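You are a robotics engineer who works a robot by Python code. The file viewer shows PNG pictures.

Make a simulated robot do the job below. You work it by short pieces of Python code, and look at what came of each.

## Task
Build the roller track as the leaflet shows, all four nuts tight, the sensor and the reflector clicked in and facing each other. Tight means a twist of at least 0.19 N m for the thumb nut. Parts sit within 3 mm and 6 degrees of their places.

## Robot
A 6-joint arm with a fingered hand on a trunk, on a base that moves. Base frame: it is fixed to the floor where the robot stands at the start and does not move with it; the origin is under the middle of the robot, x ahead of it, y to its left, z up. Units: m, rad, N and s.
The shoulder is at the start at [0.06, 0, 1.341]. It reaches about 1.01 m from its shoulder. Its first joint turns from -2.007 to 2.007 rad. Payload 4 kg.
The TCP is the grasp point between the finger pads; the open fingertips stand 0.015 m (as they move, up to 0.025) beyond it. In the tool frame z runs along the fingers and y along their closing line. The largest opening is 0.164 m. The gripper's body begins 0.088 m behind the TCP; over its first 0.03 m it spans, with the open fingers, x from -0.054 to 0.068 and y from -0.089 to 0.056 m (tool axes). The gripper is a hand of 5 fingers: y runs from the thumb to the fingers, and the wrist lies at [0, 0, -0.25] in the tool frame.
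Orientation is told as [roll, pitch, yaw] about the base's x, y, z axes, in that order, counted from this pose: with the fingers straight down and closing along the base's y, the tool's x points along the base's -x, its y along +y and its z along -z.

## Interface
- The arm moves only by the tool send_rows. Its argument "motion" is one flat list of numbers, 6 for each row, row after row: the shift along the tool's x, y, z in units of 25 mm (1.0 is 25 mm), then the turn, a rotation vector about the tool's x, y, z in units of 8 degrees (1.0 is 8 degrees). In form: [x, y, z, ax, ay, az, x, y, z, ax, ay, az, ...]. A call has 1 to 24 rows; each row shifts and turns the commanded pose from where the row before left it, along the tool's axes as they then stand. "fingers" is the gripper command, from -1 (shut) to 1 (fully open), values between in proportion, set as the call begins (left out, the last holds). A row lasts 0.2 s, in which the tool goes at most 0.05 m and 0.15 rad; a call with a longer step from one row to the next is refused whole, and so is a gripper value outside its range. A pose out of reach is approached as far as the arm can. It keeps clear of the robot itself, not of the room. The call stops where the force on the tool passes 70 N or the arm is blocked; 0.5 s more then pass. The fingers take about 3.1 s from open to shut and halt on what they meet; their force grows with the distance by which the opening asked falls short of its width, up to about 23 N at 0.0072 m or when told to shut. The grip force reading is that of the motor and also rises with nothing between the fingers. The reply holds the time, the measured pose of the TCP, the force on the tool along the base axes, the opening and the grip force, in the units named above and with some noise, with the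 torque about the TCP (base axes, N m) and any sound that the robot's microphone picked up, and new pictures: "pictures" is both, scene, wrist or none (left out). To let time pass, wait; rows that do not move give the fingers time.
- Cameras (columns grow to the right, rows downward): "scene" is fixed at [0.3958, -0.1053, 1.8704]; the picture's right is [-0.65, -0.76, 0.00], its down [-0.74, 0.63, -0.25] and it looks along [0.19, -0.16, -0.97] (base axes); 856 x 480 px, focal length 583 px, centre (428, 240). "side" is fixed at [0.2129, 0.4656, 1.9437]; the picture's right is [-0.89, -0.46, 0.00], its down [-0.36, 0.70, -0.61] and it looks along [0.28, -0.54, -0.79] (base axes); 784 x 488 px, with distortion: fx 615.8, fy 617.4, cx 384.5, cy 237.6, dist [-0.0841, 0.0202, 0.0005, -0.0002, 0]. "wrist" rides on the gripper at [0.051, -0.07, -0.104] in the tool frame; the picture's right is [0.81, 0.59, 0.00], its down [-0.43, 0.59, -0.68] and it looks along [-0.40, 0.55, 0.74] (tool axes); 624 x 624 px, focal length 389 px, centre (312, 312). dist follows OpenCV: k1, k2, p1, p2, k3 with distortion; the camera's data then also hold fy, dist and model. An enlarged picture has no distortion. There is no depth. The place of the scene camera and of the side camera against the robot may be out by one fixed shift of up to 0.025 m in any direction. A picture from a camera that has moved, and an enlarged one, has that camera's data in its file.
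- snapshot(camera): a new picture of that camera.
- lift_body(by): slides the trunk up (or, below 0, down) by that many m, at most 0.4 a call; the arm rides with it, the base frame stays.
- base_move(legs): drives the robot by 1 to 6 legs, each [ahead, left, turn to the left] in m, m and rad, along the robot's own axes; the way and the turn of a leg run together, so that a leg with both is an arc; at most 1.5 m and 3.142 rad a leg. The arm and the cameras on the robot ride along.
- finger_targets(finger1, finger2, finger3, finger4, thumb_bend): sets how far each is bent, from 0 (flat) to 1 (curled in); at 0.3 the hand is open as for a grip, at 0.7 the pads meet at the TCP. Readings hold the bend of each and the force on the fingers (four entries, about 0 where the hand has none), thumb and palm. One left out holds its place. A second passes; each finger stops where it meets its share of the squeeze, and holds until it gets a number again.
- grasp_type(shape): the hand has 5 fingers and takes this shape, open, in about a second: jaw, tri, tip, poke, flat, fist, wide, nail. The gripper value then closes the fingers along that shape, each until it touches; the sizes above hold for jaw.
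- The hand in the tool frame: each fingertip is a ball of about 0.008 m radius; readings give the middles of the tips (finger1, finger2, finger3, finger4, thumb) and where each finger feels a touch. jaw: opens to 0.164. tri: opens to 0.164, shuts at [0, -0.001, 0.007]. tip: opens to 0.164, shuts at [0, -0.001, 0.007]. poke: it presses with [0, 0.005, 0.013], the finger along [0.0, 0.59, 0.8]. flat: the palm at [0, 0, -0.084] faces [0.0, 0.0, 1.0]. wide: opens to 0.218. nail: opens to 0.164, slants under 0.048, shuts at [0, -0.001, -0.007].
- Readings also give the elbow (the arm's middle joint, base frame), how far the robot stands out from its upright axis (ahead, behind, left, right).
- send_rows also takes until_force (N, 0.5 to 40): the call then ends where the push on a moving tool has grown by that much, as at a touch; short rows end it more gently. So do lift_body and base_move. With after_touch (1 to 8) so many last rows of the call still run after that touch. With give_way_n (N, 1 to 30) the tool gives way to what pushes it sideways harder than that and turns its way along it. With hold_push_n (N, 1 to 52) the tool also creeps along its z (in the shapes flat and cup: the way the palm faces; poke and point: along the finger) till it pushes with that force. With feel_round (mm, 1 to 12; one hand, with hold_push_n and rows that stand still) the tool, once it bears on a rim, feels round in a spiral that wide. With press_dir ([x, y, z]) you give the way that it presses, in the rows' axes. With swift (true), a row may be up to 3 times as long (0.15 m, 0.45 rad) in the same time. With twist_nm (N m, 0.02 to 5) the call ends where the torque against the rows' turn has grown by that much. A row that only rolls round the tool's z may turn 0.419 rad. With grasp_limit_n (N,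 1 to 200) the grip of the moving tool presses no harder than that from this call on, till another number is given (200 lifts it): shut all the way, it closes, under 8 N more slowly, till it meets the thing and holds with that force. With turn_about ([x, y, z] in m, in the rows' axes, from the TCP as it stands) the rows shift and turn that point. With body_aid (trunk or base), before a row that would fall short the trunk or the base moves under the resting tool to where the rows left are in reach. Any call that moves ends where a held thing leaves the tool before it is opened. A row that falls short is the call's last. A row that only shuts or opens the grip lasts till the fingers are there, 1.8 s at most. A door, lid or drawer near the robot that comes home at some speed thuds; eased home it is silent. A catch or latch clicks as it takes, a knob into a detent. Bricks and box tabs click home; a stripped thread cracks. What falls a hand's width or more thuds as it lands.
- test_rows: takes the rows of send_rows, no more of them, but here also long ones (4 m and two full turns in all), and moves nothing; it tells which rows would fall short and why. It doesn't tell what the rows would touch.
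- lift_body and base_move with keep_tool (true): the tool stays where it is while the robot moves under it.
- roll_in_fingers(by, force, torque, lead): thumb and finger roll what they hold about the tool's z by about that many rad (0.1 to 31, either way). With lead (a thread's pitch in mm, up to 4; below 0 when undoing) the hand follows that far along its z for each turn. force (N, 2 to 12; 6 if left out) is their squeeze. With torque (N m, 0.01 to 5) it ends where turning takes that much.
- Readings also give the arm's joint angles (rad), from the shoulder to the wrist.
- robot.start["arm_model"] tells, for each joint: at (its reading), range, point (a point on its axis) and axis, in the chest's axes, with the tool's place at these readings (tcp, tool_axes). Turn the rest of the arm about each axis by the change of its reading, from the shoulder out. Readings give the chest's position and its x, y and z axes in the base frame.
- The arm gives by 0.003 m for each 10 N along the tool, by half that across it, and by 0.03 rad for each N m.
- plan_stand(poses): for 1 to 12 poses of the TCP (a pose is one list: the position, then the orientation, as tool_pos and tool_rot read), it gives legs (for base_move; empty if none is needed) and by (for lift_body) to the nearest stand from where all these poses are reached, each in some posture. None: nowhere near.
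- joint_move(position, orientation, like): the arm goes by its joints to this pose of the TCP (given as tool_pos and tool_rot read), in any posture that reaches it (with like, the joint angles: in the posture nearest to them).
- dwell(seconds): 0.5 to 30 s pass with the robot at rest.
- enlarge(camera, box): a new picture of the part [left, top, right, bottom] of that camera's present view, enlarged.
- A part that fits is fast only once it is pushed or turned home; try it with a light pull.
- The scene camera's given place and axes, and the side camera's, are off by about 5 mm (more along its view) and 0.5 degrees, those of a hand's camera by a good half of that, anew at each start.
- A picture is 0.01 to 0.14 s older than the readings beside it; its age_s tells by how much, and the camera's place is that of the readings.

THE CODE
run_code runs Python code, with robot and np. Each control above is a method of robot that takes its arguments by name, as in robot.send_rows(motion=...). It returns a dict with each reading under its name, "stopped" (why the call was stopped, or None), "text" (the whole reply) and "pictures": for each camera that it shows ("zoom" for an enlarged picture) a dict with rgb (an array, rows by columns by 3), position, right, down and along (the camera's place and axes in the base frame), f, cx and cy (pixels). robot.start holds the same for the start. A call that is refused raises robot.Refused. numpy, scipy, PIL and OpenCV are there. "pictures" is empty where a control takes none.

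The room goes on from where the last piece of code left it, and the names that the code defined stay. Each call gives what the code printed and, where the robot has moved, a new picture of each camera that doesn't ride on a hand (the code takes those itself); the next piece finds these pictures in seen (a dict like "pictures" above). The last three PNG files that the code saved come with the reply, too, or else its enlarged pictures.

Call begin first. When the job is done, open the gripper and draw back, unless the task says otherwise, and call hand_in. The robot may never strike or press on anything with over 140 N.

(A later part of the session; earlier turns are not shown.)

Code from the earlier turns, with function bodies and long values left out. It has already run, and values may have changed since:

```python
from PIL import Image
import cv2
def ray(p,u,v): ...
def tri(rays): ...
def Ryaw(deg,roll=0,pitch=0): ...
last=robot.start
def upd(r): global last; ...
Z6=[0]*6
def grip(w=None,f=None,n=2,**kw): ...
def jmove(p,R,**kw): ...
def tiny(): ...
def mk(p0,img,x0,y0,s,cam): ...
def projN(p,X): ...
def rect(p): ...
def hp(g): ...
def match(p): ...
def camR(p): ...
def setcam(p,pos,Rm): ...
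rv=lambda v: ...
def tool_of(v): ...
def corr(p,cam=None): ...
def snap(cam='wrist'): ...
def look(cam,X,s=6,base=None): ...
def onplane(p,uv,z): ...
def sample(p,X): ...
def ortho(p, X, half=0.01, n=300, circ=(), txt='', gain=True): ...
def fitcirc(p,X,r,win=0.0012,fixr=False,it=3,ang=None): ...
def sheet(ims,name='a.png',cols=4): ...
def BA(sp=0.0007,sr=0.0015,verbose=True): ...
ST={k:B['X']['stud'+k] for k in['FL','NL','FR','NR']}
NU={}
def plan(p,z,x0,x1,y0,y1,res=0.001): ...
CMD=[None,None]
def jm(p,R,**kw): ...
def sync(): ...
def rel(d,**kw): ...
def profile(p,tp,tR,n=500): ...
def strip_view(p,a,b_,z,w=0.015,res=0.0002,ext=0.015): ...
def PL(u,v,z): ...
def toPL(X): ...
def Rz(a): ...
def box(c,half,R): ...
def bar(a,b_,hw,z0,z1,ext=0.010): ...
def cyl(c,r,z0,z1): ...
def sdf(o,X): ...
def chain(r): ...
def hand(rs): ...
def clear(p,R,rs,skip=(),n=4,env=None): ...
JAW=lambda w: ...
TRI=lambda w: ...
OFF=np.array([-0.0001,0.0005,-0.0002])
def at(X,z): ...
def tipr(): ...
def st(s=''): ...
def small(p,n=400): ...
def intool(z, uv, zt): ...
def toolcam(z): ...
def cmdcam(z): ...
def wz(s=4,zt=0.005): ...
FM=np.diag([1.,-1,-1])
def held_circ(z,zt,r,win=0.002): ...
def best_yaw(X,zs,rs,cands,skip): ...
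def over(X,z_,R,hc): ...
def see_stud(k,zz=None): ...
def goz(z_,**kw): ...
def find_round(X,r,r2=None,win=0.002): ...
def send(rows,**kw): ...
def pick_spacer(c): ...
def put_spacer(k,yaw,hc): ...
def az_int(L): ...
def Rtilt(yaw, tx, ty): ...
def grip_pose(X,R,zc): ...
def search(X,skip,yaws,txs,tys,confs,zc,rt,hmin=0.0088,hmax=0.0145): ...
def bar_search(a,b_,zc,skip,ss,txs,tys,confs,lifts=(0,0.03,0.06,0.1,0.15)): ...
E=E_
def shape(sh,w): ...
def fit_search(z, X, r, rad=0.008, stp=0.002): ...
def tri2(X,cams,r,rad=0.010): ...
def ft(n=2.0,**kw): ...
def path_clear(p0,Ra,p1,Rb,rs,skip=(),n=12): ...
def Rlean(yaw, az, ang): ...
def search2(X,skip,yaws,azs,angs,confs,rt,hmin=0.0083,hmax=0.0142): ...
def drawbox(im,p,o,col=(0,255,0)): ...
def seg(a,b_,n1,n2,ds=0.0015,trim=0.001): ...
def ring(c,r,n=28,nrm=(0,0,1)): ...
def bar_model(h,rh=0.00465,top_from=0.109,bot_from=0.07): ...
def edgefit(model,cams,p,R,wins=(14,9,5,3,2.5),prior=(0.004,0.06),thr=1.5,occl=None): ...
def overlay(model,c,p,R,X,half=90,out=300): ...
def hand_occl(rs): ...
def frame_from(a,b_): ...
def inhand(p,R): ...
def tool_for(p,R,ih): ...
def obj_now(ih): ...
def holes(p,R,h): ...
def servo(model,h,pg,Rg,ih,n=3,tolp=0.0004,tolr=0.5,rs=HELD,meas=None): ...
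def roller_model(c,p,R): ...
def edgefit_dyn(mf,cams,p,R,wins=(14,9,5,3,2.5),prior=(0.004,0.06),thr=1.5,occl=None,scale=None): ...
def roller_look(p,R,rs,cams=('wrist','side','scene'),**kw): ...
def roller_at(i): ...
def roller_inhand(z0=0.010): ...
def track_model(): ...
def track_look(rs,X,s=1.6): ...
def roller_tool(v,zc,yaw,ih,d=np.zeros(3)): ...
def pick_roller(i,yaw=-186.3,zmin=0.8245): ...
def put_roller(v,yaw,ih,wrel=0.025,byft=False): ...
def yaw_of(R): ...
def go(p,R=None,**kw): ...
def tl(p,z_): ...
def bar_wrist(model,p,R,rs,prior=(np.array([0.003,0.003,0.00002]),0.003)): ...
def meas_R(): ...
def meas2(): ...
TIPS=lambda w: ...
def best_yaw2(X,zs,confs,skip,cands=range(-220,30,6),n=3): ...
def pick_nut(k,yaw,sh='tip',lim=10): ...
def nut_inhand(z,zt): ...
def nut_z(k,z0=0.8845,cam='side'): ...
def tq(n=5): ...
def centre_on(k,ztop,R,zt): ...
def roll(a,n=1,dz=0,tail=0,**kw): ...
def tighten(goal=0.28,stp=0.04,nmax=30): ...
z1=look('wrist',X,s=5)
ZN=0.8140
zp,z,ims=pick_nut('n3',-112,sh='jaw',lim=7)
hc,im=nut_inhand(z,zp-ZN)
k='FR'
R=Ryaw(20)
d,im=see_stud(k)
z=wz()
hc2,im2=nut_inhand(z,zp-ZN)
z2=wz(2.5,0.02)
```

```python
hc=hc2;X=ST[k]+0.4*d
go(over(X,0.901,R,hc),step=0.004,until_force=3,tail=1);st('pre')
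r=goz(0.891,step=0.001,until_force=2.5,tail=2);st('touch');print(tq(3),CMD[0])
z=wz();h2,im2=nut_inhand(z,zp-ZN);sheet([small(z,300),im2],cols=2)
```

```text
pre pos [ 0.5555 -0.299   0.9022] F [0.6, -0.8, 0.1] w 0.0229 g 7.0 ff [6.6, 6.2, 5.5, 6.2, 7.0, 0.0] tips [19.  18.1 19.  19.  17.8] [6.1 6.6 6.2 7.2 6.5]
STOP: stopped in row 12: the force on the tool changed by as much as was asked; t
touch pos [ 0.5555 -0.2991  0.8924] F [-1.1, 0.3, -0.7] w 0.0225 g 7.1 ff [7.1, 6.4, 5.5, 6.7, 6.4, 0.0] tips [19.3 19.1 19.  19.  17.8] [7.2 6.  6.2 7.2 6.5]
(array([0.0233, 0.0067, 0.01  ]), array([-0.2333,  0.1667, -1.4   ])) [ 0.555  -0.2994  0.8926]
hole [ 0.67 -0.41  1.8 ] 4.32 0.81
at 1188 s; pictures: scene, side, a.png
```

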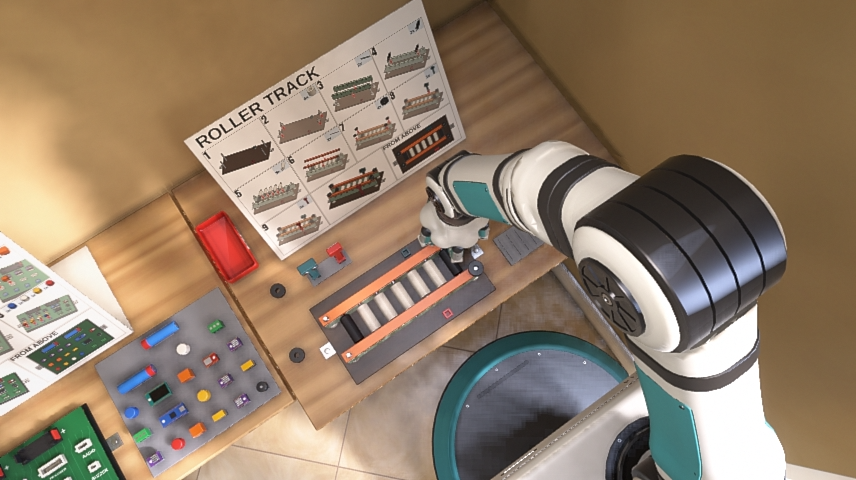

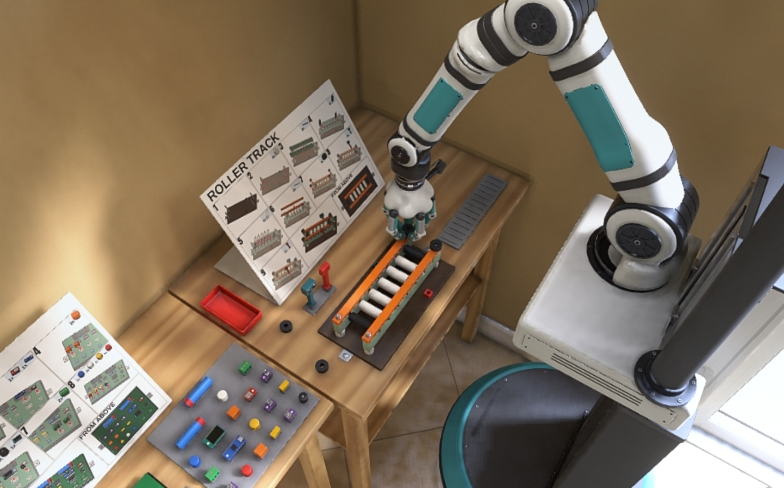

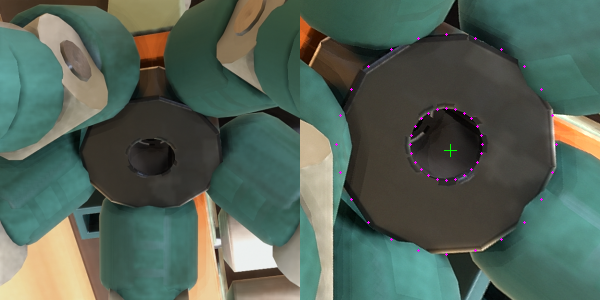

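```python
def stroke(h,jmax=2.7,per=0.2,tw=0.09,chunk=8):
    h=np.array([h[0],h[1],0.]);tot=0;log=[]
    while True:
        av=jmax-last['joint angles'][6]
        if av<0.1: break
        n=int(min(chunk,np.ceil(av/per)));a=min(av,n*per);dz=0.00125*a/2/np.pi
        y0=yaw_of(CMD[1]);j0=last['joint angles'][6];A=CMD[0]+CMD[1]@h
        r=send([[0,0,dz/n/0.025,0,0,a/n/np.radians(8)]]*n,twist_nm=tw,turn_about=[float(x) for x in h])
        if r['stopped']:
            da=last['joint angles'][6]-j0;dz*=da/a;a=da
        CMD[1]=CMD[1]@rv([0,0,a]);CMD[0]=A-CMD[1]@h-[0,0,dz];tot+=a
        log.append((round(last['joint angles'][6],2),last['wrist_torque'][2],last['ft_force']))
        if r['stopped'] or np.abs(last['ft_force']).max()>10 or last['wrist_torque'][2]>0.13: print(log);return tot,True
    print(log);return tot,False
tot,stp=stroke(hc);print(tot,stp);st('end');print(tq(3))
z=wz();h2,im2=nut_inhand(z,zp-ZN);sheet([small(z,300),im2],cols=2)
```

```text
[(-0.43, 0.05, [0.5, 3.0, -2.8]), (1.17, 0.03, [1.7, 3.0, -4.5]), (2.71, 0.04, [1.2, -1.8, -2.9])]
4.727 False
end pos [ 0.555  -0.2998  0.8914] F [1.2, -1.8, -2.9] w 0.0227 g 6.8 ff [7.5, 6.1, 4.4, 7.0, 6.2, 0.0] tips [18.7 18.6 17.1 19.6 18.5] [6.3 7.4 6.  7.1 6. ]
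(array([ 0.0033, -0.0067,  0.0233]), array([ 2.6   , -1.5   , -3.8667]))
hole [ 0.92 -1.21  1.8 ] 4.31 0.61
at 1195 s; pictures: scene, side, a.png
```

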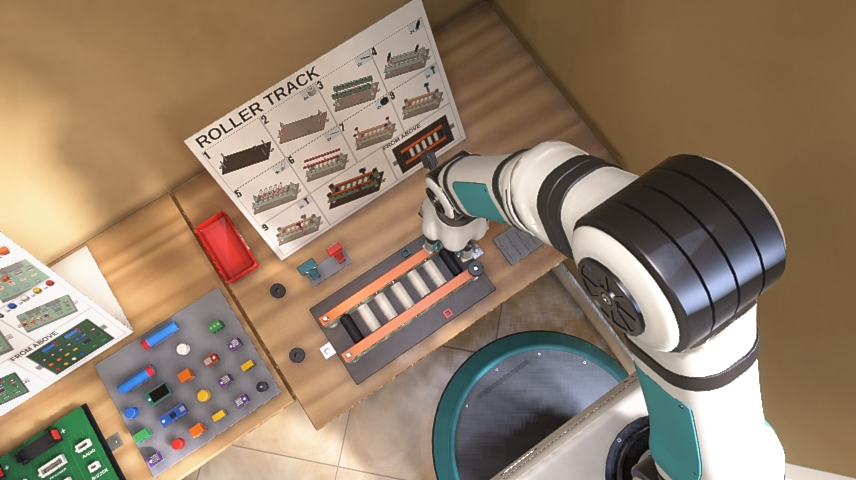

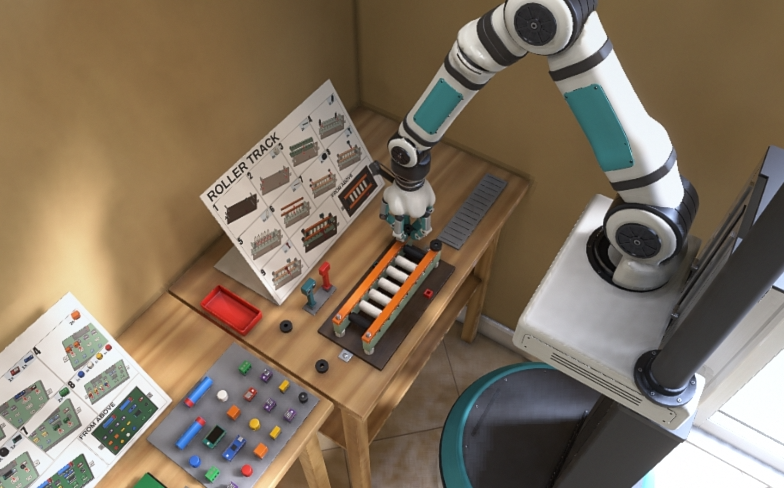

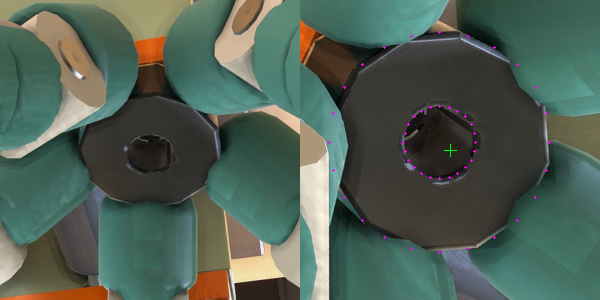

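```python
def rewind(jmin=-2.5):
    a=jmin-last['joint angles'][6];n=int(np.ceil(abs(a)/0.35))
    r=send([[0,0,0,0,0,a/n/np.radians(8)]]*n+[Z6]);assert not r['stopped']
    CMD[1]=CMD[1]@rv([0,0,a])
def regrip(k,ztop,lim=6,jmin=-2.5):
    grip(w=0.038,n=2);rewind(jmin)
    zt=max(0.8888,ztop+0.002)
    goz(zt,step=0.002,tail=1)
    X=at(ST[k],ztop);z=cmdcam(look('wrist',X,s=4));c,rr,q=fit_search(z,X,0.0043,0.003)
    im=ortho(z,X,0.02,200,[(c,rr),(c,0.013)])
    if q<0.35: c=X
    p=CMD[0]+OFF;e=c-p;e[2]=0
    print('nut-TCP',np.round(e*1e3,2),'q',round(q,2))
    if np.linalg.norm(e)>0.0004: rel(0.8*e,step=0.002,tail=1)
    grip(f=-1,grasp_limit_n=lim,n=3);grip(f=-1,n=3)
    h,im2=nut_inhand(wz(),zt-ztop)
    return h,[im,cv2.resize(im2,(200,200))]
turned={k:tot};IM=[]
def run_down(k,nmax=6):
    for i in range(nmax):
        ztop=max(0.8855,0.8912-turned[k]/2/np.pi*0.00125)
        h,ims=regrip(k,ztop);IM.extend(ims)
        tot,stp=stroke(h*0.5);turned[k]+=tot;print('turned',round(turned[k],2),stp,last['tool_pos'])
        if stp: return True
    return False
print(run_down(k,2));sheet(IM,cols=4)
```

```text
nut-TCP [ 0.8  -2.14  0.  ] q 0.89
hole [ 0.37 -0.53  2.  ] 4.26 0.86
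[(-0.91, 0.03, [-0.5, 5.4, -0.3]), (0.69, 0.03, [0.4, 8.2, -0.2]), (2.28, 0.04, [2.9, 5.8, -0.3]), (2.71, 0.01, [3.8, 2.8, 0.4])]
turned 9.95 False [0.5562, -0.3007, 0.892]
nut-TCP [ 1.76 -1.37  0.  ] q 0.82
hole [ 0.05 -0.23  2.  ] 4.21 0.82
[(-0.89, 0.03, [-6.4, 7.5, 1.4]), (0.69, 0.05, [-0.5, 11.6, 0.4])]
turned 13.15 True [0.5553, -0.2995, 0.8921]
True
at 1224 s; pictures: scene, side, a.png
```

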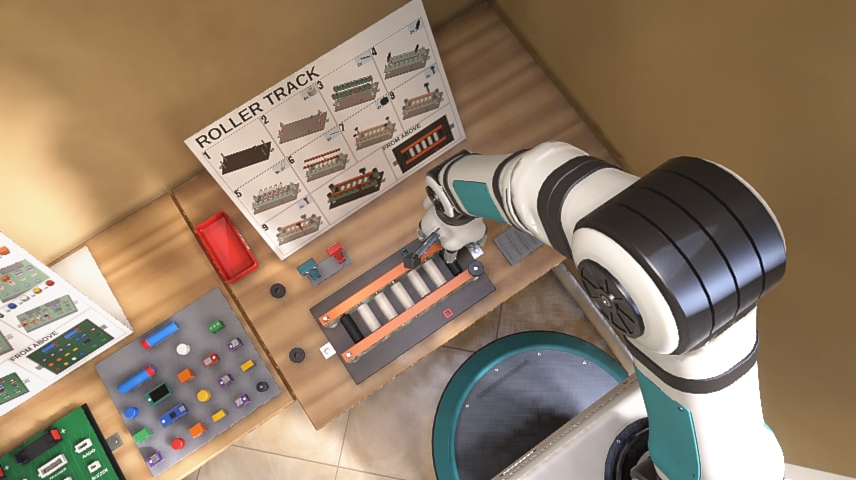

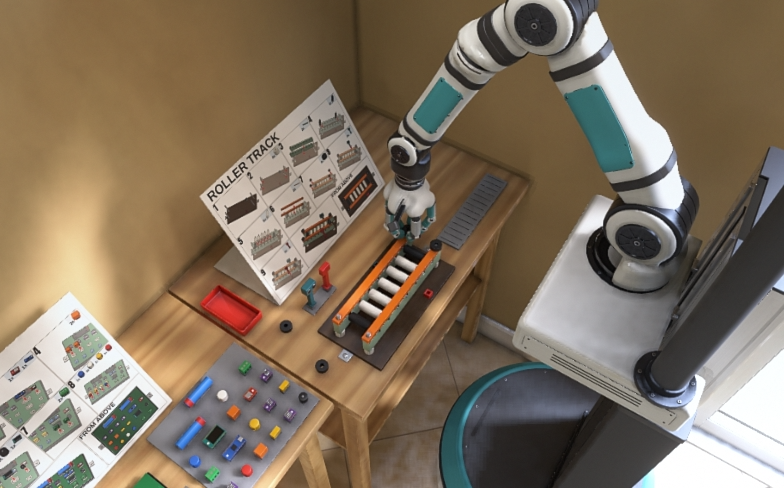

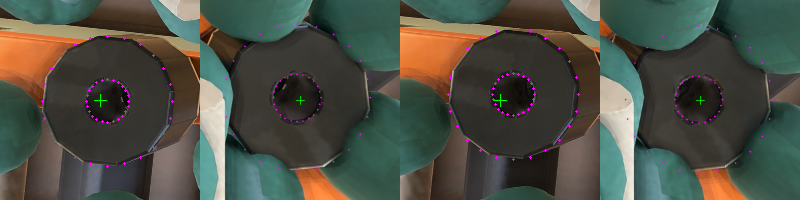

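```python
def fcentre(n=3,tol=2.0):
    for i in range(n):
        T,F=tq(2);F[2]=0
        if np.linalg.norm(F)<tol: break
        rel(np.clip(F*0.00015,-0.0015,0.0015),step=0.002,tail=1)
    return F
def stroke(h=(0,0),jmax=2.7,per=0.2,tw=0.09,chunk=7):
    h=np.array([h[0],h[1],0.]);tot=0;log=[]
    while True:
        av=jmax-last['joint angles'][6]
        if av<0.1: break
        n=int(min(chunk,np.ceil(av/per)));a=min(av,n*per);dz=0.00125*a/2/np.pi
        j0=last['joint angles'][6];A=CMD[0]+CMD[1]@h
        r=send([[0,0,dz/n/0.025,0,0,a/n/np.radians(8)]]*n,twist_nm=tw,turn_about=[float(x) for x in h])
        if r['stopped']:
            da=last['joint angles'][6]-j0;dz*=da/a;a=da
        CMD[1]=CMD[1]@rv([0,0,a]);CMD[0]=A-CMD[1]@h-[0,0,dz];tot+=a
        log.append((round(last['joint angles'][6],2),last['wrist_torque'][2],last['ft_force']))
        if r['stopped'] or last['wrist_torque'][2]>0.13: print(log);return tot,True
        if np.hypot(*last['ft_force'][:2])>4: fcentre(2)
        assert np.abs(last['ft_force']).max()<20
    print(log);return tot,False
def regrip(k,ztop,lim=6,jmin=-2.5):
    grip(w=0.038,n=2);rewind(jmin)
    goz(max(0.8880,ztop+0.001),step=0.002,tail=1)
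    grip(f=-1,grasp_limit_n=lim,n=3);grip(f=-1,n=2)
    F=fcentre();st('regrip')
def run_down(k,nmax=6):
    for i in range(nmax):
        ztop=max(0.8855,0.8909-turned[k]/2/np.pi*0.00125)
        regrip(k,ztop)
        tot,stp=stroke();turned[k]+=tot;print('turned',round(turned[k],2),stp,last['tool_pos'])
        if stp: return True
    return False
print(fcentre(4),CMD[0]+OFF-ST[k])
tot,stp=stroke();turned[k]+=tot
print(run_down(k,4));tiny()
```

```text
[-1.4   3.45  0.  ] [0.0005 0.0017 0.0102]
[(2.13, 0.04, [4.1, -1.9, 0.6]), (2.68, 0.02, [2.6, -2.9, 0.1])]
regrip pos [ 0.5548 -0.2978  0.8919] F [0.49, -1.9, 2.16] w 0.0187 g 5.7 ff [7.8, 7.8, 4.2, 7.9, 6.9, 0.0] tips [19.5 18.8 17.6 19.2 18.6] [6.7 8.5 5.8 6.7 6.4]
[(-1.1, 0.04, [0.4, -3.7, -0.1]), (0.31, 0.03, [-1.4, -2.7, -0.1]), (1.72, 0.03, [-1.4, -1.7, 0.0]), (2.69, 0.03, [-2.3, 0.0, 0.3])]
turned 20.31 False [0.5556, -0.2999, 0.8918]
regrip pos [ 0.5562 -0.2999  0.8912] F [0.25, 0.02, 0.25] w 0.0209 g 6.0 ff [4.4, 6.2, 4.9, 4.5, 6.7, 0.0] tips [18.8 20.5 17.8 16.9 17.6] [6.3 7.1 6.1 6.1 6.3]
STOP: stopped in row 6: the torque grew by the amount asked; the commanded pose i
[(-1.09, 0.02, [0.2, -4.8, -0.4]), (0.3, 0.02, [-1.8, -2.5, -1.0]), (1.69, 0.05, [-3.5, 2.2, -0.8]), (2.69, 0.19, [-1.7, 2.1, 0.4])]
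turned 25.52 True [0.5546, -0.2987, 0.891]
True
at 1273 s; pictures: scene, side, t.png
```

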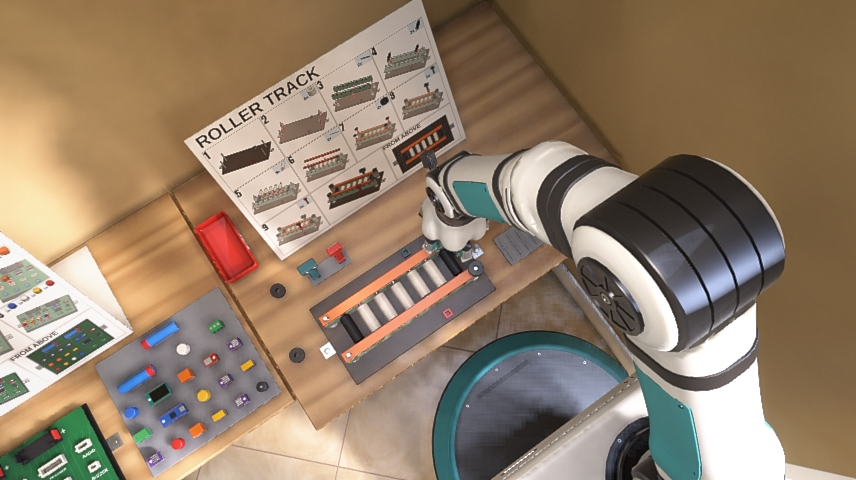

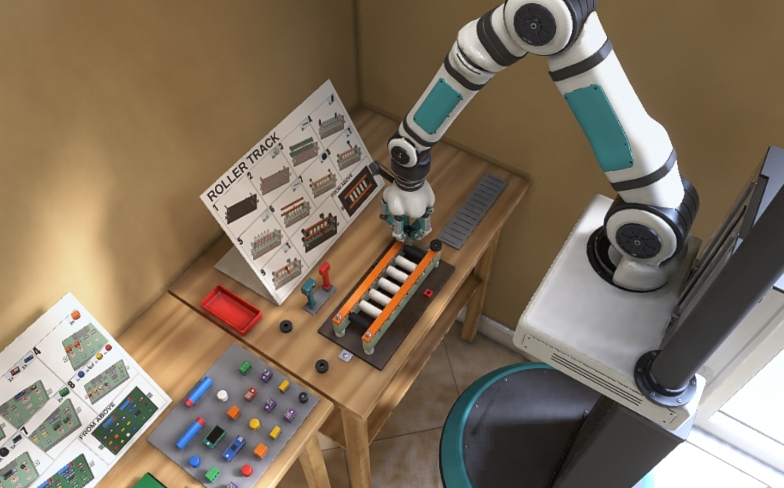

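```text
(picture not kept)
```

```python
def mpose(n=4):
    P=[]
    for i in range(n):
        r=upd(robot.send_rows(motion=[0.0]*6));P.append(r['tool_pos'])
    return np.mean(P,0)
def final_tight(k,goal=0.28):
    grip(w=0.038,n=2);rewind(-0.6)
    p=mpose();print('meas-cmd',np.round((p-CMD[0]-OFF)*1e3,1));rel([0,0,0.8892-p[2]],step=0.001,until_force=3,tail=1)
    grip(f=-1,grasp_limit_n=14,n=3);grip(f=-1,n=2);fcentre();st('grip')
    z0=wz()
    t=tighten(goal,0.05,30);T,F=tq(4);print('held torque',T,F)
    z1=wz()
    grip(w=0.040,n=3);rel([0,0,0.05],step=0.012,until_force=4)
    return [small(z0,300),small(z1,300)]
ims=final_tight(k);sheet(ims,cols=2)
```

```text
meas-cmd [-1.5 -0.8  3.3]
grip pos [ 0.5543 -0.2994  0.8897] F [0.01, -1.28, 0.02] w 0.0218 g 14.3 ff [11.1, 12.2, 13.2, 13.1, 13.8, 0.0] tips [17.2 17.9 17.8 17.5 17.5] [5.8 6.3 6.7 5.7 5.5]
[(-0.56, np.float64(0.023)), (-0.51, np.float64(0.14)), (-0.46, np.float64(0.177)), (-0.42, np.float64(0.213)), (-0.36, np.float64(0.2)), (-0.31, np.float64(0.217)), (-0.26, np.float64(0.22)), (-0.22, np.float64(0.237)), (-0.17, np.float64(0.247)), (-0.12, np.float64(0.247)), (-0.05, np.float64(0.257)), (-0.02, np.float64(0.267)), (0.04, np.float64(0.283))]
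tight pos [ 0.5544 -0.2991  0.8897] F [1.82, -1.85, 0.48] w 0.022 g 13.8 ff [10.4, 12.1, 16.7, 13.3, 14.3, 0.0] tips [15.9 17.9 19.4 18.7 17.5] [6.5 5.9 5.7 6.2 5.5]
held torque [-0.025  -0.0125  0.2875] [ 1.875 -2.125  0.25 ]
at 1307 s; pictures: scene, side, a.png
```

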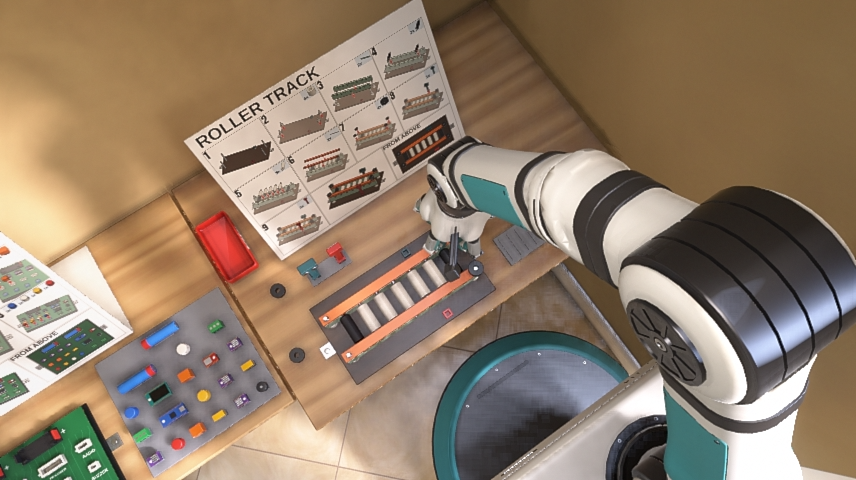

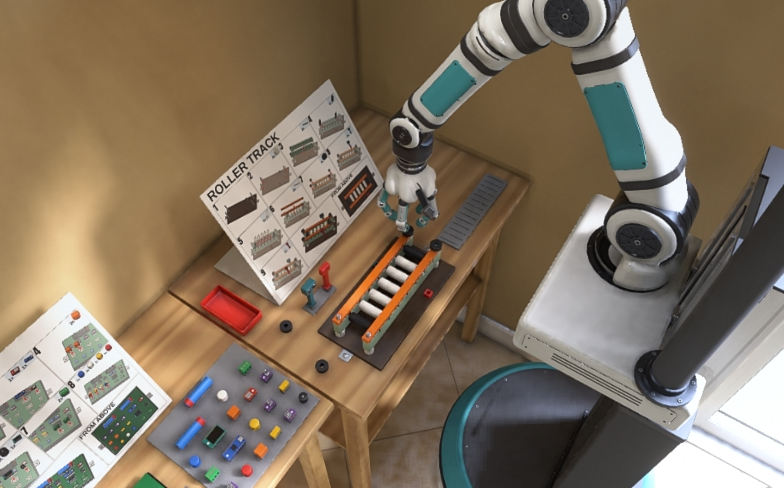

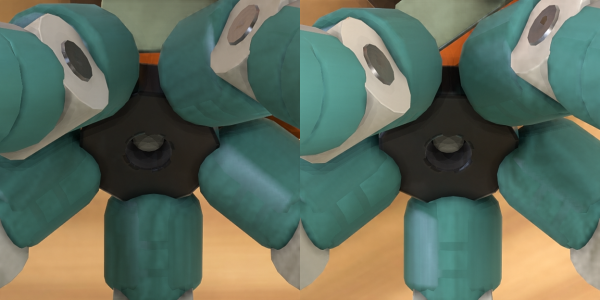

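```python
sync();jm(at(CMD[0],0.96),Ryaw(-88))
zp,z,ims=pick_nut('n2',-88,sh='jaw',lim=7)
hc,im=nut_inhand(z,zp-ZN)
ims+=[im,nut_z('FR',0.8855),nut_z('NR',0.8855)]
sheet(ims,cols=3)
```

```text
nut seen [0.82 1.3  0.  ] 4.34 0.92
down pos [0.5801 0.0359 0.8161] F [-0.09, 0.09, 0.38] w 0.0374 g 0.0 ff [0.0, 0.0, 0.0, 0.0, 0.0, 0.0] tips [26.4 25.1 26.3 26.1 25.8] [6.1 5.3 5.3 6.8 7.7]
held pos [0.5793 0.0371 0.8399] F [0.08, 0.33, -0.01] w 0.0212 g 7.4 ff [6.0, 6.6, 6.8, 6.0, 7.3, 0.0] tips [18.3 18.4 18.4 17.5 19.2] [6.5 7.2 7.2 6.3 5.9]
hole [ 0.88 -0.31  1.8 ] 4.36 0.71
  nut FR top z 0.8857 side miss [-0.39 -0.18] r 4.5 q 0.53
  nut FR top z 0.8858 side miss [-0.1  -0.04] r 13.02 q 0.47
  nut NR top z 0.8858 side miss [-0.36 -0.13] r 4.53 q 0.61
  nut NR top z 0.8860 side miss [-0.04 -0.01] r 13.0 q 0.44
at 1323 s; pictures: scene, side, a.png
```

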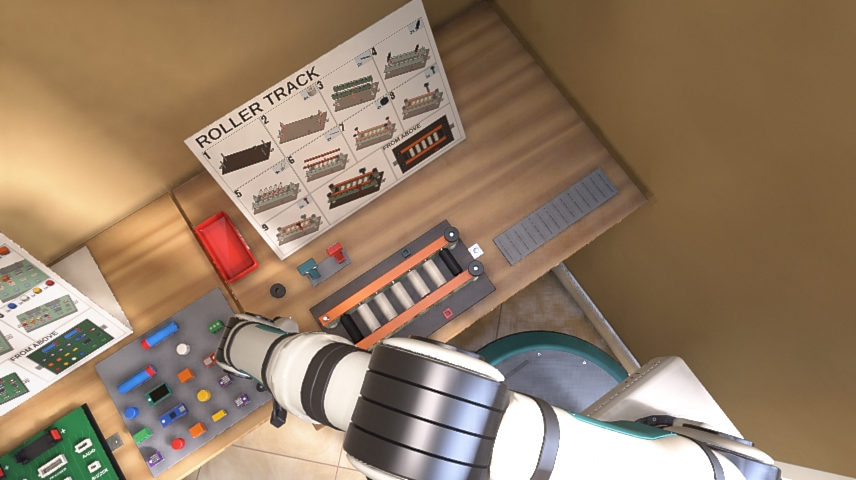

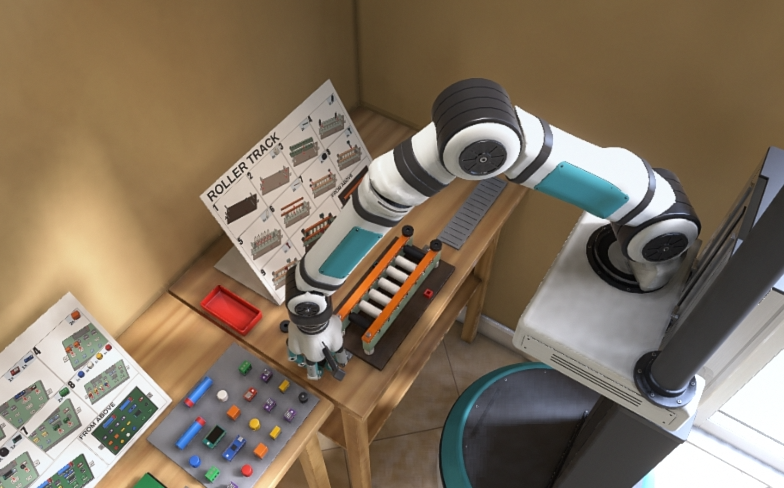

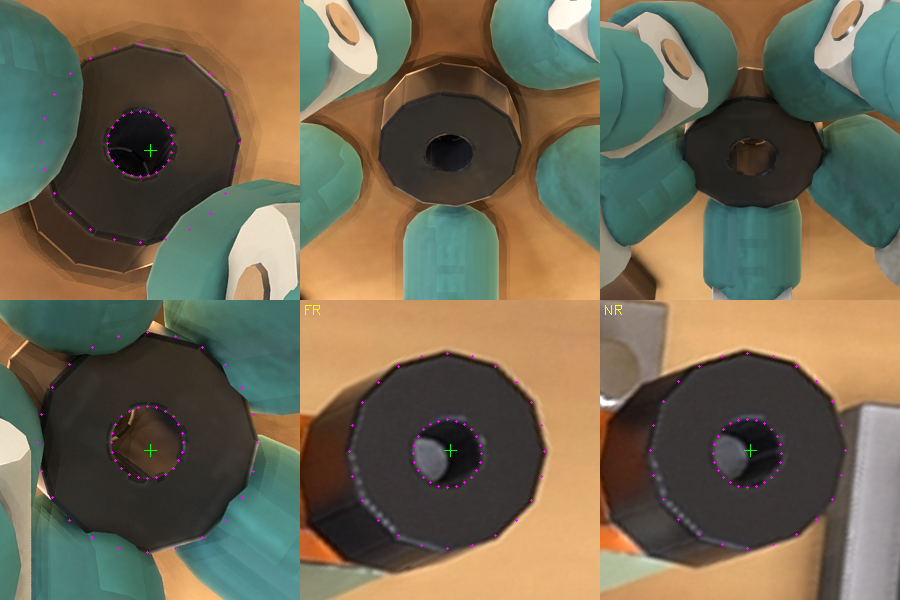

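```python
k='NL';R=Ryaw(45)
goz(0.95);go(over(ST[k],0.95,R,hc),R);jm(over(ST[k],0.94,R,hc),R)
go(over(ST[k],0.921,R,hc),step=0.008,until_force=3,tail=3);st('over');print(last['joint angles'],mpose()-CMD[0]-OFF)
d,im=see_stud(k)
z=wz();hc2,im2=nut_inhand(z,zp-ZN)
z2=wz(2.5,0.02)
sheet([im,im2,small(z2,300)],cols=3)
```

```text
over pos [ 0.5116 -0.0379  0.9221] F [0.3, -0.02, 0.14] w 0.0218 g 7.1 ff [5.9, 6.9, 6.6, 6.3, 8.1, 0.0] tips [18.3 18.7 18.7 18.  18.9] [6.5 5.9 5.5 5.5 5.8]
[-0.606, 0.527, 0.0, 2.108, 0.007, 0.504, -1.866] [-0.     -0.001   0.0011]
stud NL by cmd [-0.2833  0.6725  0.    ] by reading [-0.6588  2.6886  0.0047] q 0.76
hole [ 0.8  -0.26  1.8 ] 4.35 0.92
at 1332 s; pictures: scene, side, a.png
```

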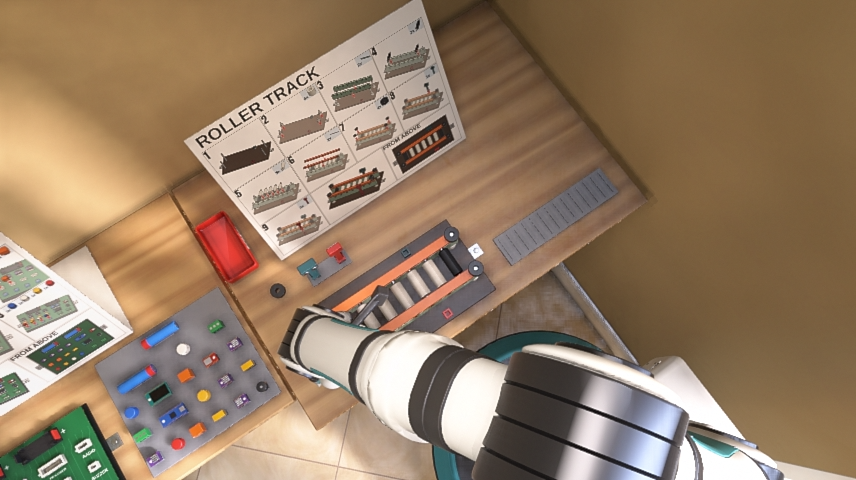

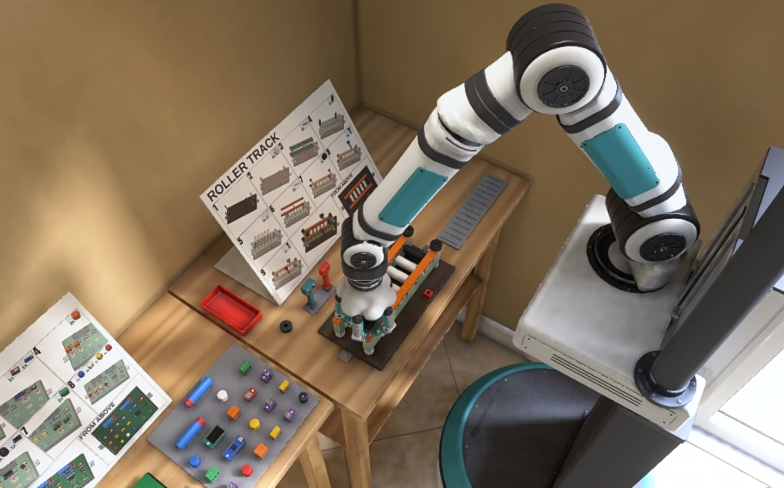

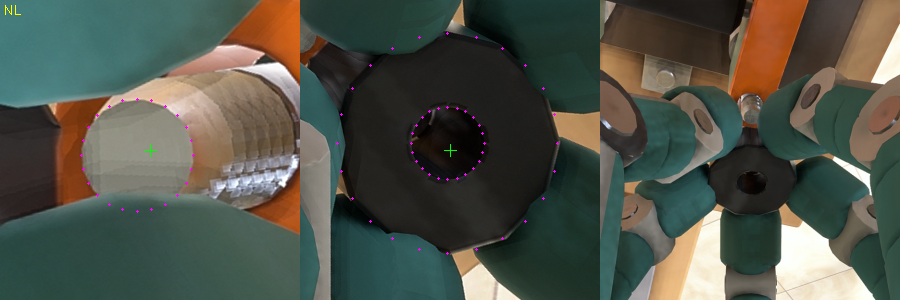

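```python
hc=hc2;X=ST[k]+1.0*d+[0,0.0003,0]
go(over(X,0.901,R,hc),step=0.004,until_force=3,tail=1);st('pre')
r=goz(0.891,step=0.001,until_force=2.5,tail=2);st('touch');T,F=tq(3);p=mpose(3);print(T,F,p)
if p[2]<0.8938 and np.abs(F).max()<6:
    fcentre();tot,stp=stroke(hc*0.7);turned[k]=tot;print(tot,stp);st('end');print(tq(3))
z=wz();h2,im2=nut_inhand(z,zp-ZN);sheet([small(z,300),im2],cols=2)
```

```text
pre pos [ 0.5109 -0.0368  0.9009] F [-0.1, -0.6, -0.1] w 0.0218 g 6.8 ff [5.9, 6.9, 6.7, 6.3, 8.2, 0.0] tips [18.3 18.7 18.7 18.  18.9] [6.5 5.9 5.5 5.5 5.8]
STOP: stopped in row 8: the force on the tool changed by as much as was asked; th
touch pos [ 0.5118 -0.0368  0.8961] F [-0.5, 0.2, 0.5] w 0.0225 g 7.0 ff [6.2, 7.2, 6.0, 7.0, 8.0, 0.1] tips [18.5 18.6 18.7 18.  17.8] [6.5 6.2 7.4 5.5 6.4]
[-0.0533 -0.0067  0.0133] [ 0.8333 -1.7333  0.9667] [ 0.5115 -0.0365  0.8964]
hole [1.15 0.   1.8 ] 4.35 0.77
at 1338 s; pictures: scene, side, a.png
```

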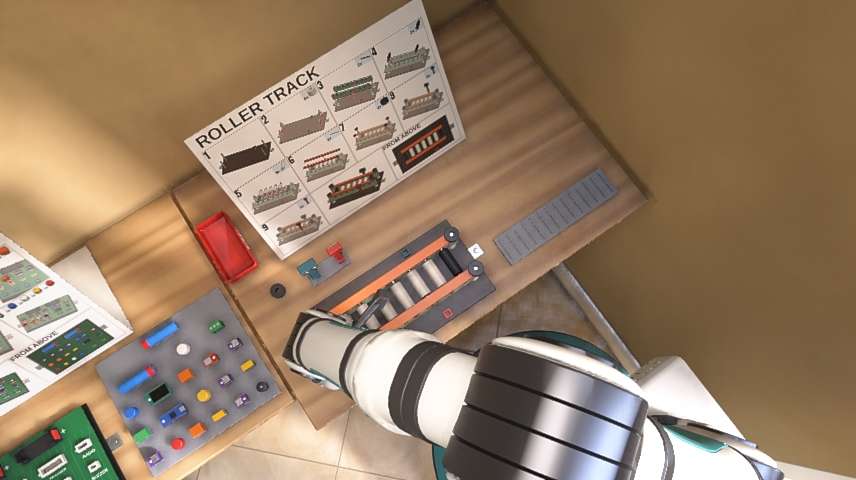

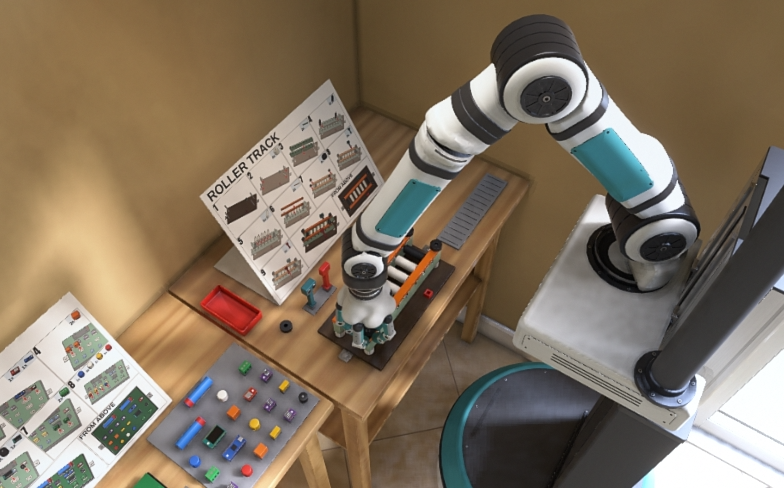

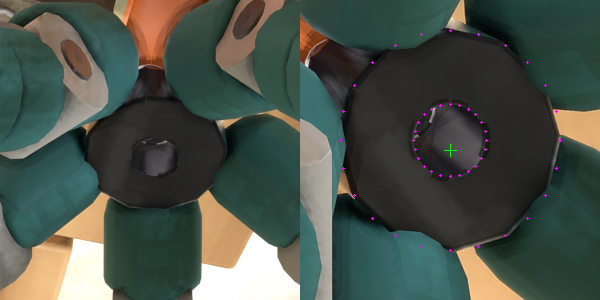

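```python
rel([0,0,0.004],step=0.002,tail=2);st('up')
z=wz();h2,im2=nut_inhand(z,zp-ZN)
def nut_pose(z,h):
    tc=toolcam(z);c=FM@h
    # fit the 12-gon and the hole of the top face
    best=None
    for ph in np.radians(np.arange(0,30,5)):
        m=[]
        for i in range(12):
            a0=ph+i*np.pi/6;a1=a0+np.pi/6;A=0.01335*np.array([np.cos(a0),np.sin(a0),0]);B_=0.01335*np.array([np.cos(a1),np.sin(a1),0]);t=(B_-A)/np.linalg.norm(B_-A)
            for s in(0.2,0.4,0.6,0.8): m.append((A+s*(B_-A),t,np.array([0,0,1.]),np.array([0,0,1.])))
        m+=ring([0,0,0],0.00435,24)
        M=[np.array(x) for x in zip(*m)]
        p,R_,sd,cnt=edgefit(M,[tc],c,np.eye(3),wins=(9,5,3,2.5),thr=0.6)
        if best is None or cnt[0]>best[3][0]: best=(p,R_,sd,cnt,M)
    p,R_,sd,cnt,M=best
    print('nut in hand',np.round(FM@p*1e3,2),'normal(tool)',np.round(FM@R_[:,2],3),cnt,np.round(sd,4))
    im=np.clip((z['rgb']/255.)**0.6*255,0,255).astype(np.uint8).copy()
    for u in projN(tc,p+M[0]@R_.T): cv2.circle(im,(int(u[0]),int(u[1])),1,(255,0,255),-1)
    return FM@p,FM@R_[:,2],im
p_,n_,im=nut_pose(z,h2);Image.fromarray(im).save('a.png')
```

```text
up pos [ 0.5117 -0.0357  0.8997] F [0.03, 0.61, -0.46] w 0.0214 g 6.9 ff [5.7, 6.5, 7.1, 6.4, 8.0, 0.0] tips [18.1 19.5 19.7 17.3 18. ] [5.8 8.1 7.5 5.8 6.3]
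hole [0.91 0.16 1.8 ] 4.34 0.76
nut in hand [ 1.2  -0.24  1.18] normal(tool) [ 0.009  0.005 -1.   ] [51] [0.0001 0.0001 0.0002 0.0037 0.0032 0.0077]
at 1339 s; pictures: scene, side, a.png
```

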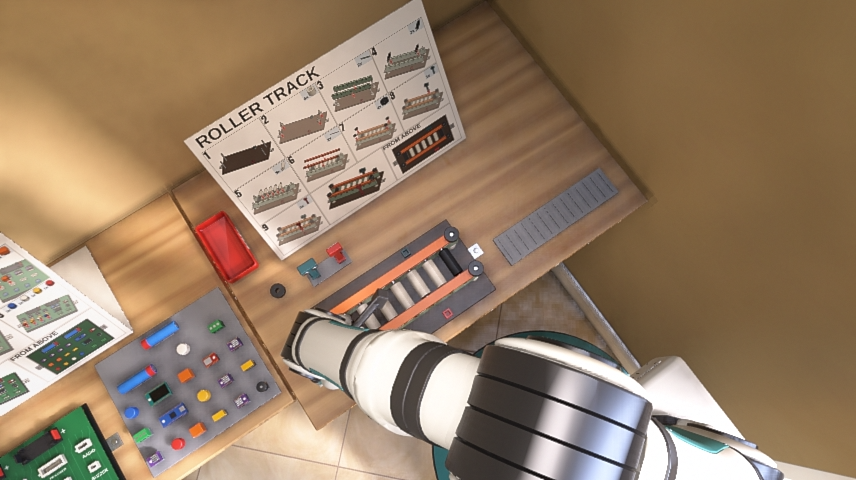

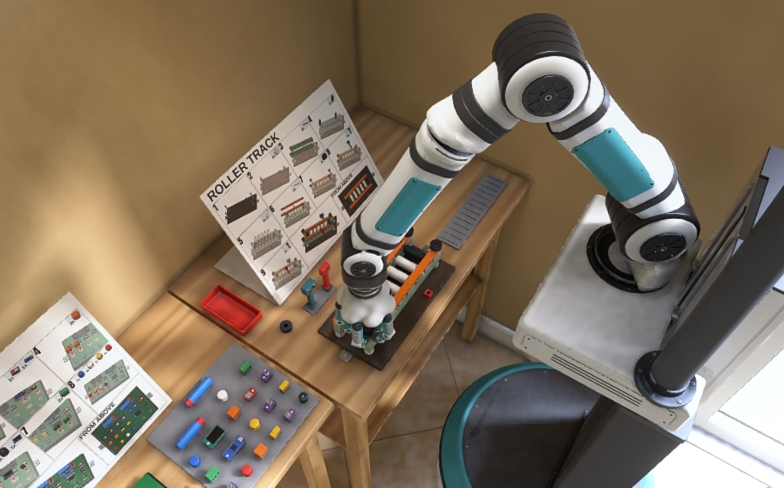

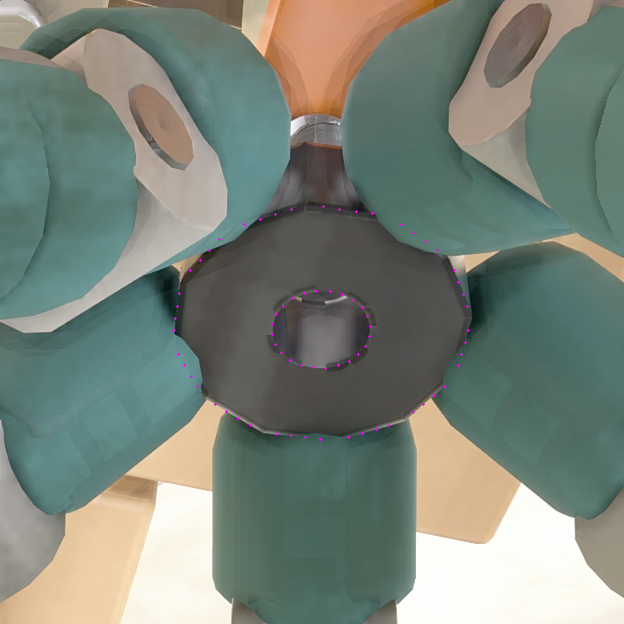

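```python
rel([0.0004,-0.0013,0],step=0.002,tail=1);print(mpose(3))
r=goz(0.8905,step=0.0008,until_force=2.5,tail=2);st('touch');T,F=tq(3);p=mpose(3);print(T,F,p)
z=wz();h2,im2=nut_inhand(z,zp-ZN);sheet([small(z,300),im2],cols=2)
```

```text
[ 0.5128 -0.0376  0.9005]
STOP: stopped in row 12: the force on the tool changed by as much as was asked; t
touch pos [ 0.5121 -0.0378  0.8929] F [0.0, -0.9, 0.0] w 0.022 g 7.4 ff [6.3, 6.9, 6.3, 5.6, 7.9, 0.1] tips [18.  18.3 19.7 17.3 18.7] [6.  6.9 7.5 5.8 6. ]
[ 0.0067 -0.0133  0.0233] [-0.1    -1.4    -0.4667] [ 0.5121 -0.0378  0.893 ]
hole [ 0.93 -0.26  1.8 ] 4.12 0.57
at 1345 s; pictures: scene, side, a.png
```

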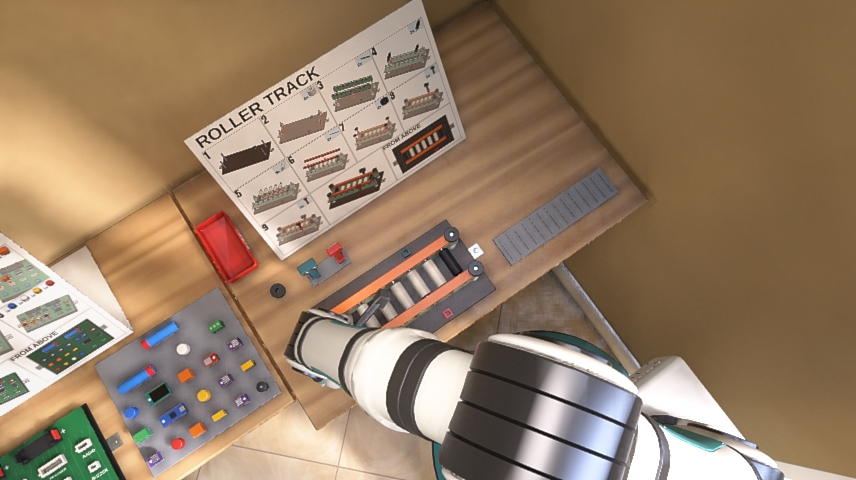

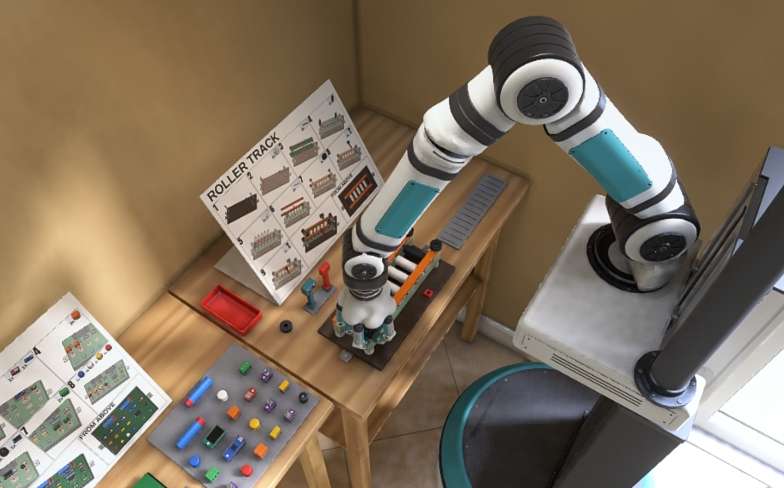

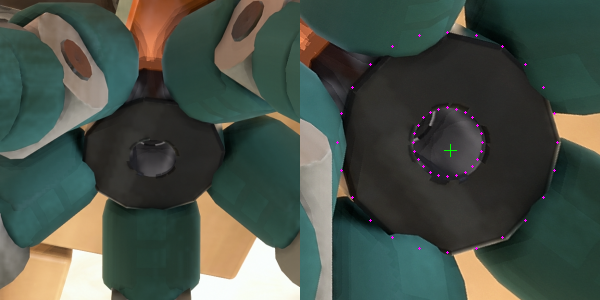

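```python
tot,stp=stroke(hc*0.8);turned[k]=tot;print(tot,stp);st('end');print(tq(3))
def pulltest(dz=0.0015):
    rel([0,0,dz],step=0.0005,tail=1);T,F=tq(2);rel([0,0,-dz],step=0.0005,tail=1);print('pull',F);return F[2]
fz=pulltest();tiny()
```

```text
[(-0.45, 0.04, [-2.4, 0.4, -5.8]), (0.93, 0.03, [-1.3, 3.0, -4.3]), (2.34, 0.04, [-0.7, 2.5, -3.9]), (2.69, 0.0, [0.5, 3.0, -4.2])]
4.5600000000000005 False
end pos [ 0.5117 -0.0378  0.8927] F [0.5, 3.0, -4.2] w 0.0216 g 6.8 ff [5.2, 5.9, 6.0, 6.3, 7.7, 0.1] tips [17.6 18.7 18.1 17.9 19. ] [5.9 6.2 6.9 7.  6.7]
(array([ 0.03, -0.03,  0.02]), array([-0.1333,  3.1667, -2.9667]))
pull [ 2.75  1.5  -6.95]
at 1355 s; pictures: scene, side, t.png
```

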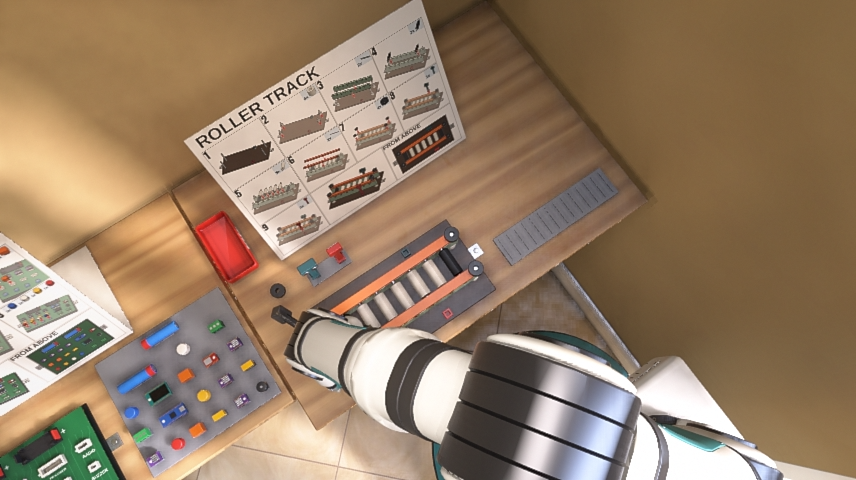

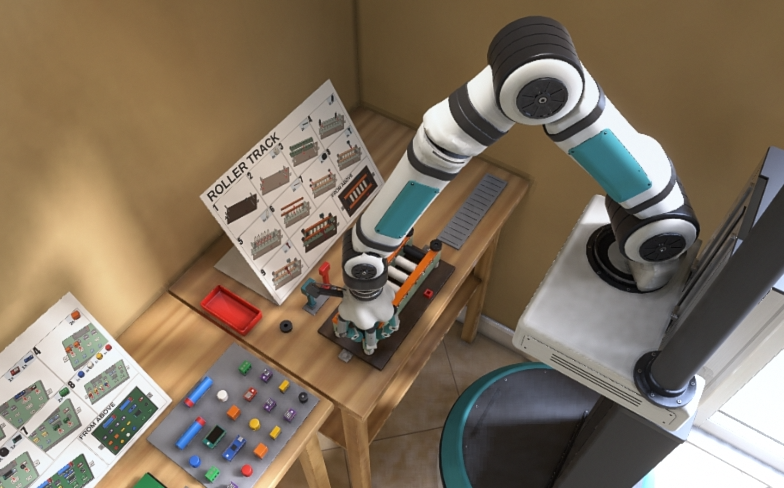

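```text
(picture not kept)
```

```python
def regrip(k,ztop,lim=6,jmin=-2.5):
    grip(w=0.038,n=2);rewind(jmin)
    p=mpose(3);dz=max(0.8898,ztop+0.002)-p[2]
    if abs(dz)>0.0003: rel([0,0,dz],step=0.002,tail=1)
    grip(f=-1,grasp_limit_n=lim,n=3);grip(f=-1,n=2)
    F=fcentre();st('regrip')
print(run_down(k,5));tiny()
```

```text
regrip pos [ 0.5109 -0.038   0.8901] F [0.84, -0.2, -0.18] w 0.0192 g 5.9 ff [5.4, 5.1, 6.0, 5.0, 7.2, 0.0] tips [18.7 18.7 17.9 19.4 18.6] [6.3 6.4 7.7 6.  7. ]
[(-1.09, 0.01, [0.2, 2.1, 0.5]), (0.31, 0.07, [-0.8, 2.7, 1.4]), (1.7, 0.02, [1.7, 1.9, -0.3]), (2.71, 0.04, [1.0, 3.2, -0.5])]
turned 9.76 False [0.5122, -0.0379, 0.8891]
regrip pos [ 0.5114 -0.0377  0.8915] F [-0.32, 0.59, 0.06] w 0.0202 g 6.0 ff [5.4, 5.9, 5.1, 6.2, 6.2, 0.0] tips [17.  20.5 18.8 18.  18.4] [6.3 6.9 5.8 7.5 6. ]
[(-1.1, 0.07, [-0.8, 1.2, 0.5]), (0.3, 0.06, [-0.5, 1.3, 0.1]), (1.69, 0.05, [-2.1, 2.2, -0.1]), (2.7, -0.01, [0.5, 2.7, 0.6])]
turned 14.97 False [0.5116, -0.038, 0.8902]
regrip pos [ 0.5122 -0.0378  0.8899] F [0.4, -0.8, 0.3] w 0.0203 g 3.8 ff [4.6, 4.4, 3.7, 3.5, 4.6, 0.0] tips [17.5 18.4 19.6 18.7 17.8] [6.9 7.3 5.9 5.7 7. ]
[(-1.11, 0.04, [-2.9, 0.9, -0.8]), (0.29, 0.04, [-3.7, 3.2, 0.1]), (1.71, 0.05, [0.1, 3.0, -0.2]), (2.7, 0.01, [3.3, 1.3, 0.6])]
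turned 20.16 False [0.512, -0.0377, 0.8901]
regrip pos [ 0.5111 -0.0375  0.8887] F [0.85, -0.14, -0.06] w 0.0188 g 6.3 ff [6.6, 5.1, 6.3, 6.1, 6.5, 0.1] tips [18.  19.  17.9 19.9 17.7] [6.8 7.  6.8 7.  7.4]
[(-1.09, 0.02, [1.7, 2.7, 0.1]), (0.31, 0.02, [1.0, 1.5, 1.1]), (1.7, 0.06, [1.3, 2.4, 0.4]), (2.7, 0.15, [3.6, 1.0, -0.1])]
turned 25.36 True [0.5113, -0.0374, 0.8894]
True
at 1428 s; pictures: scene, side, t.png
```

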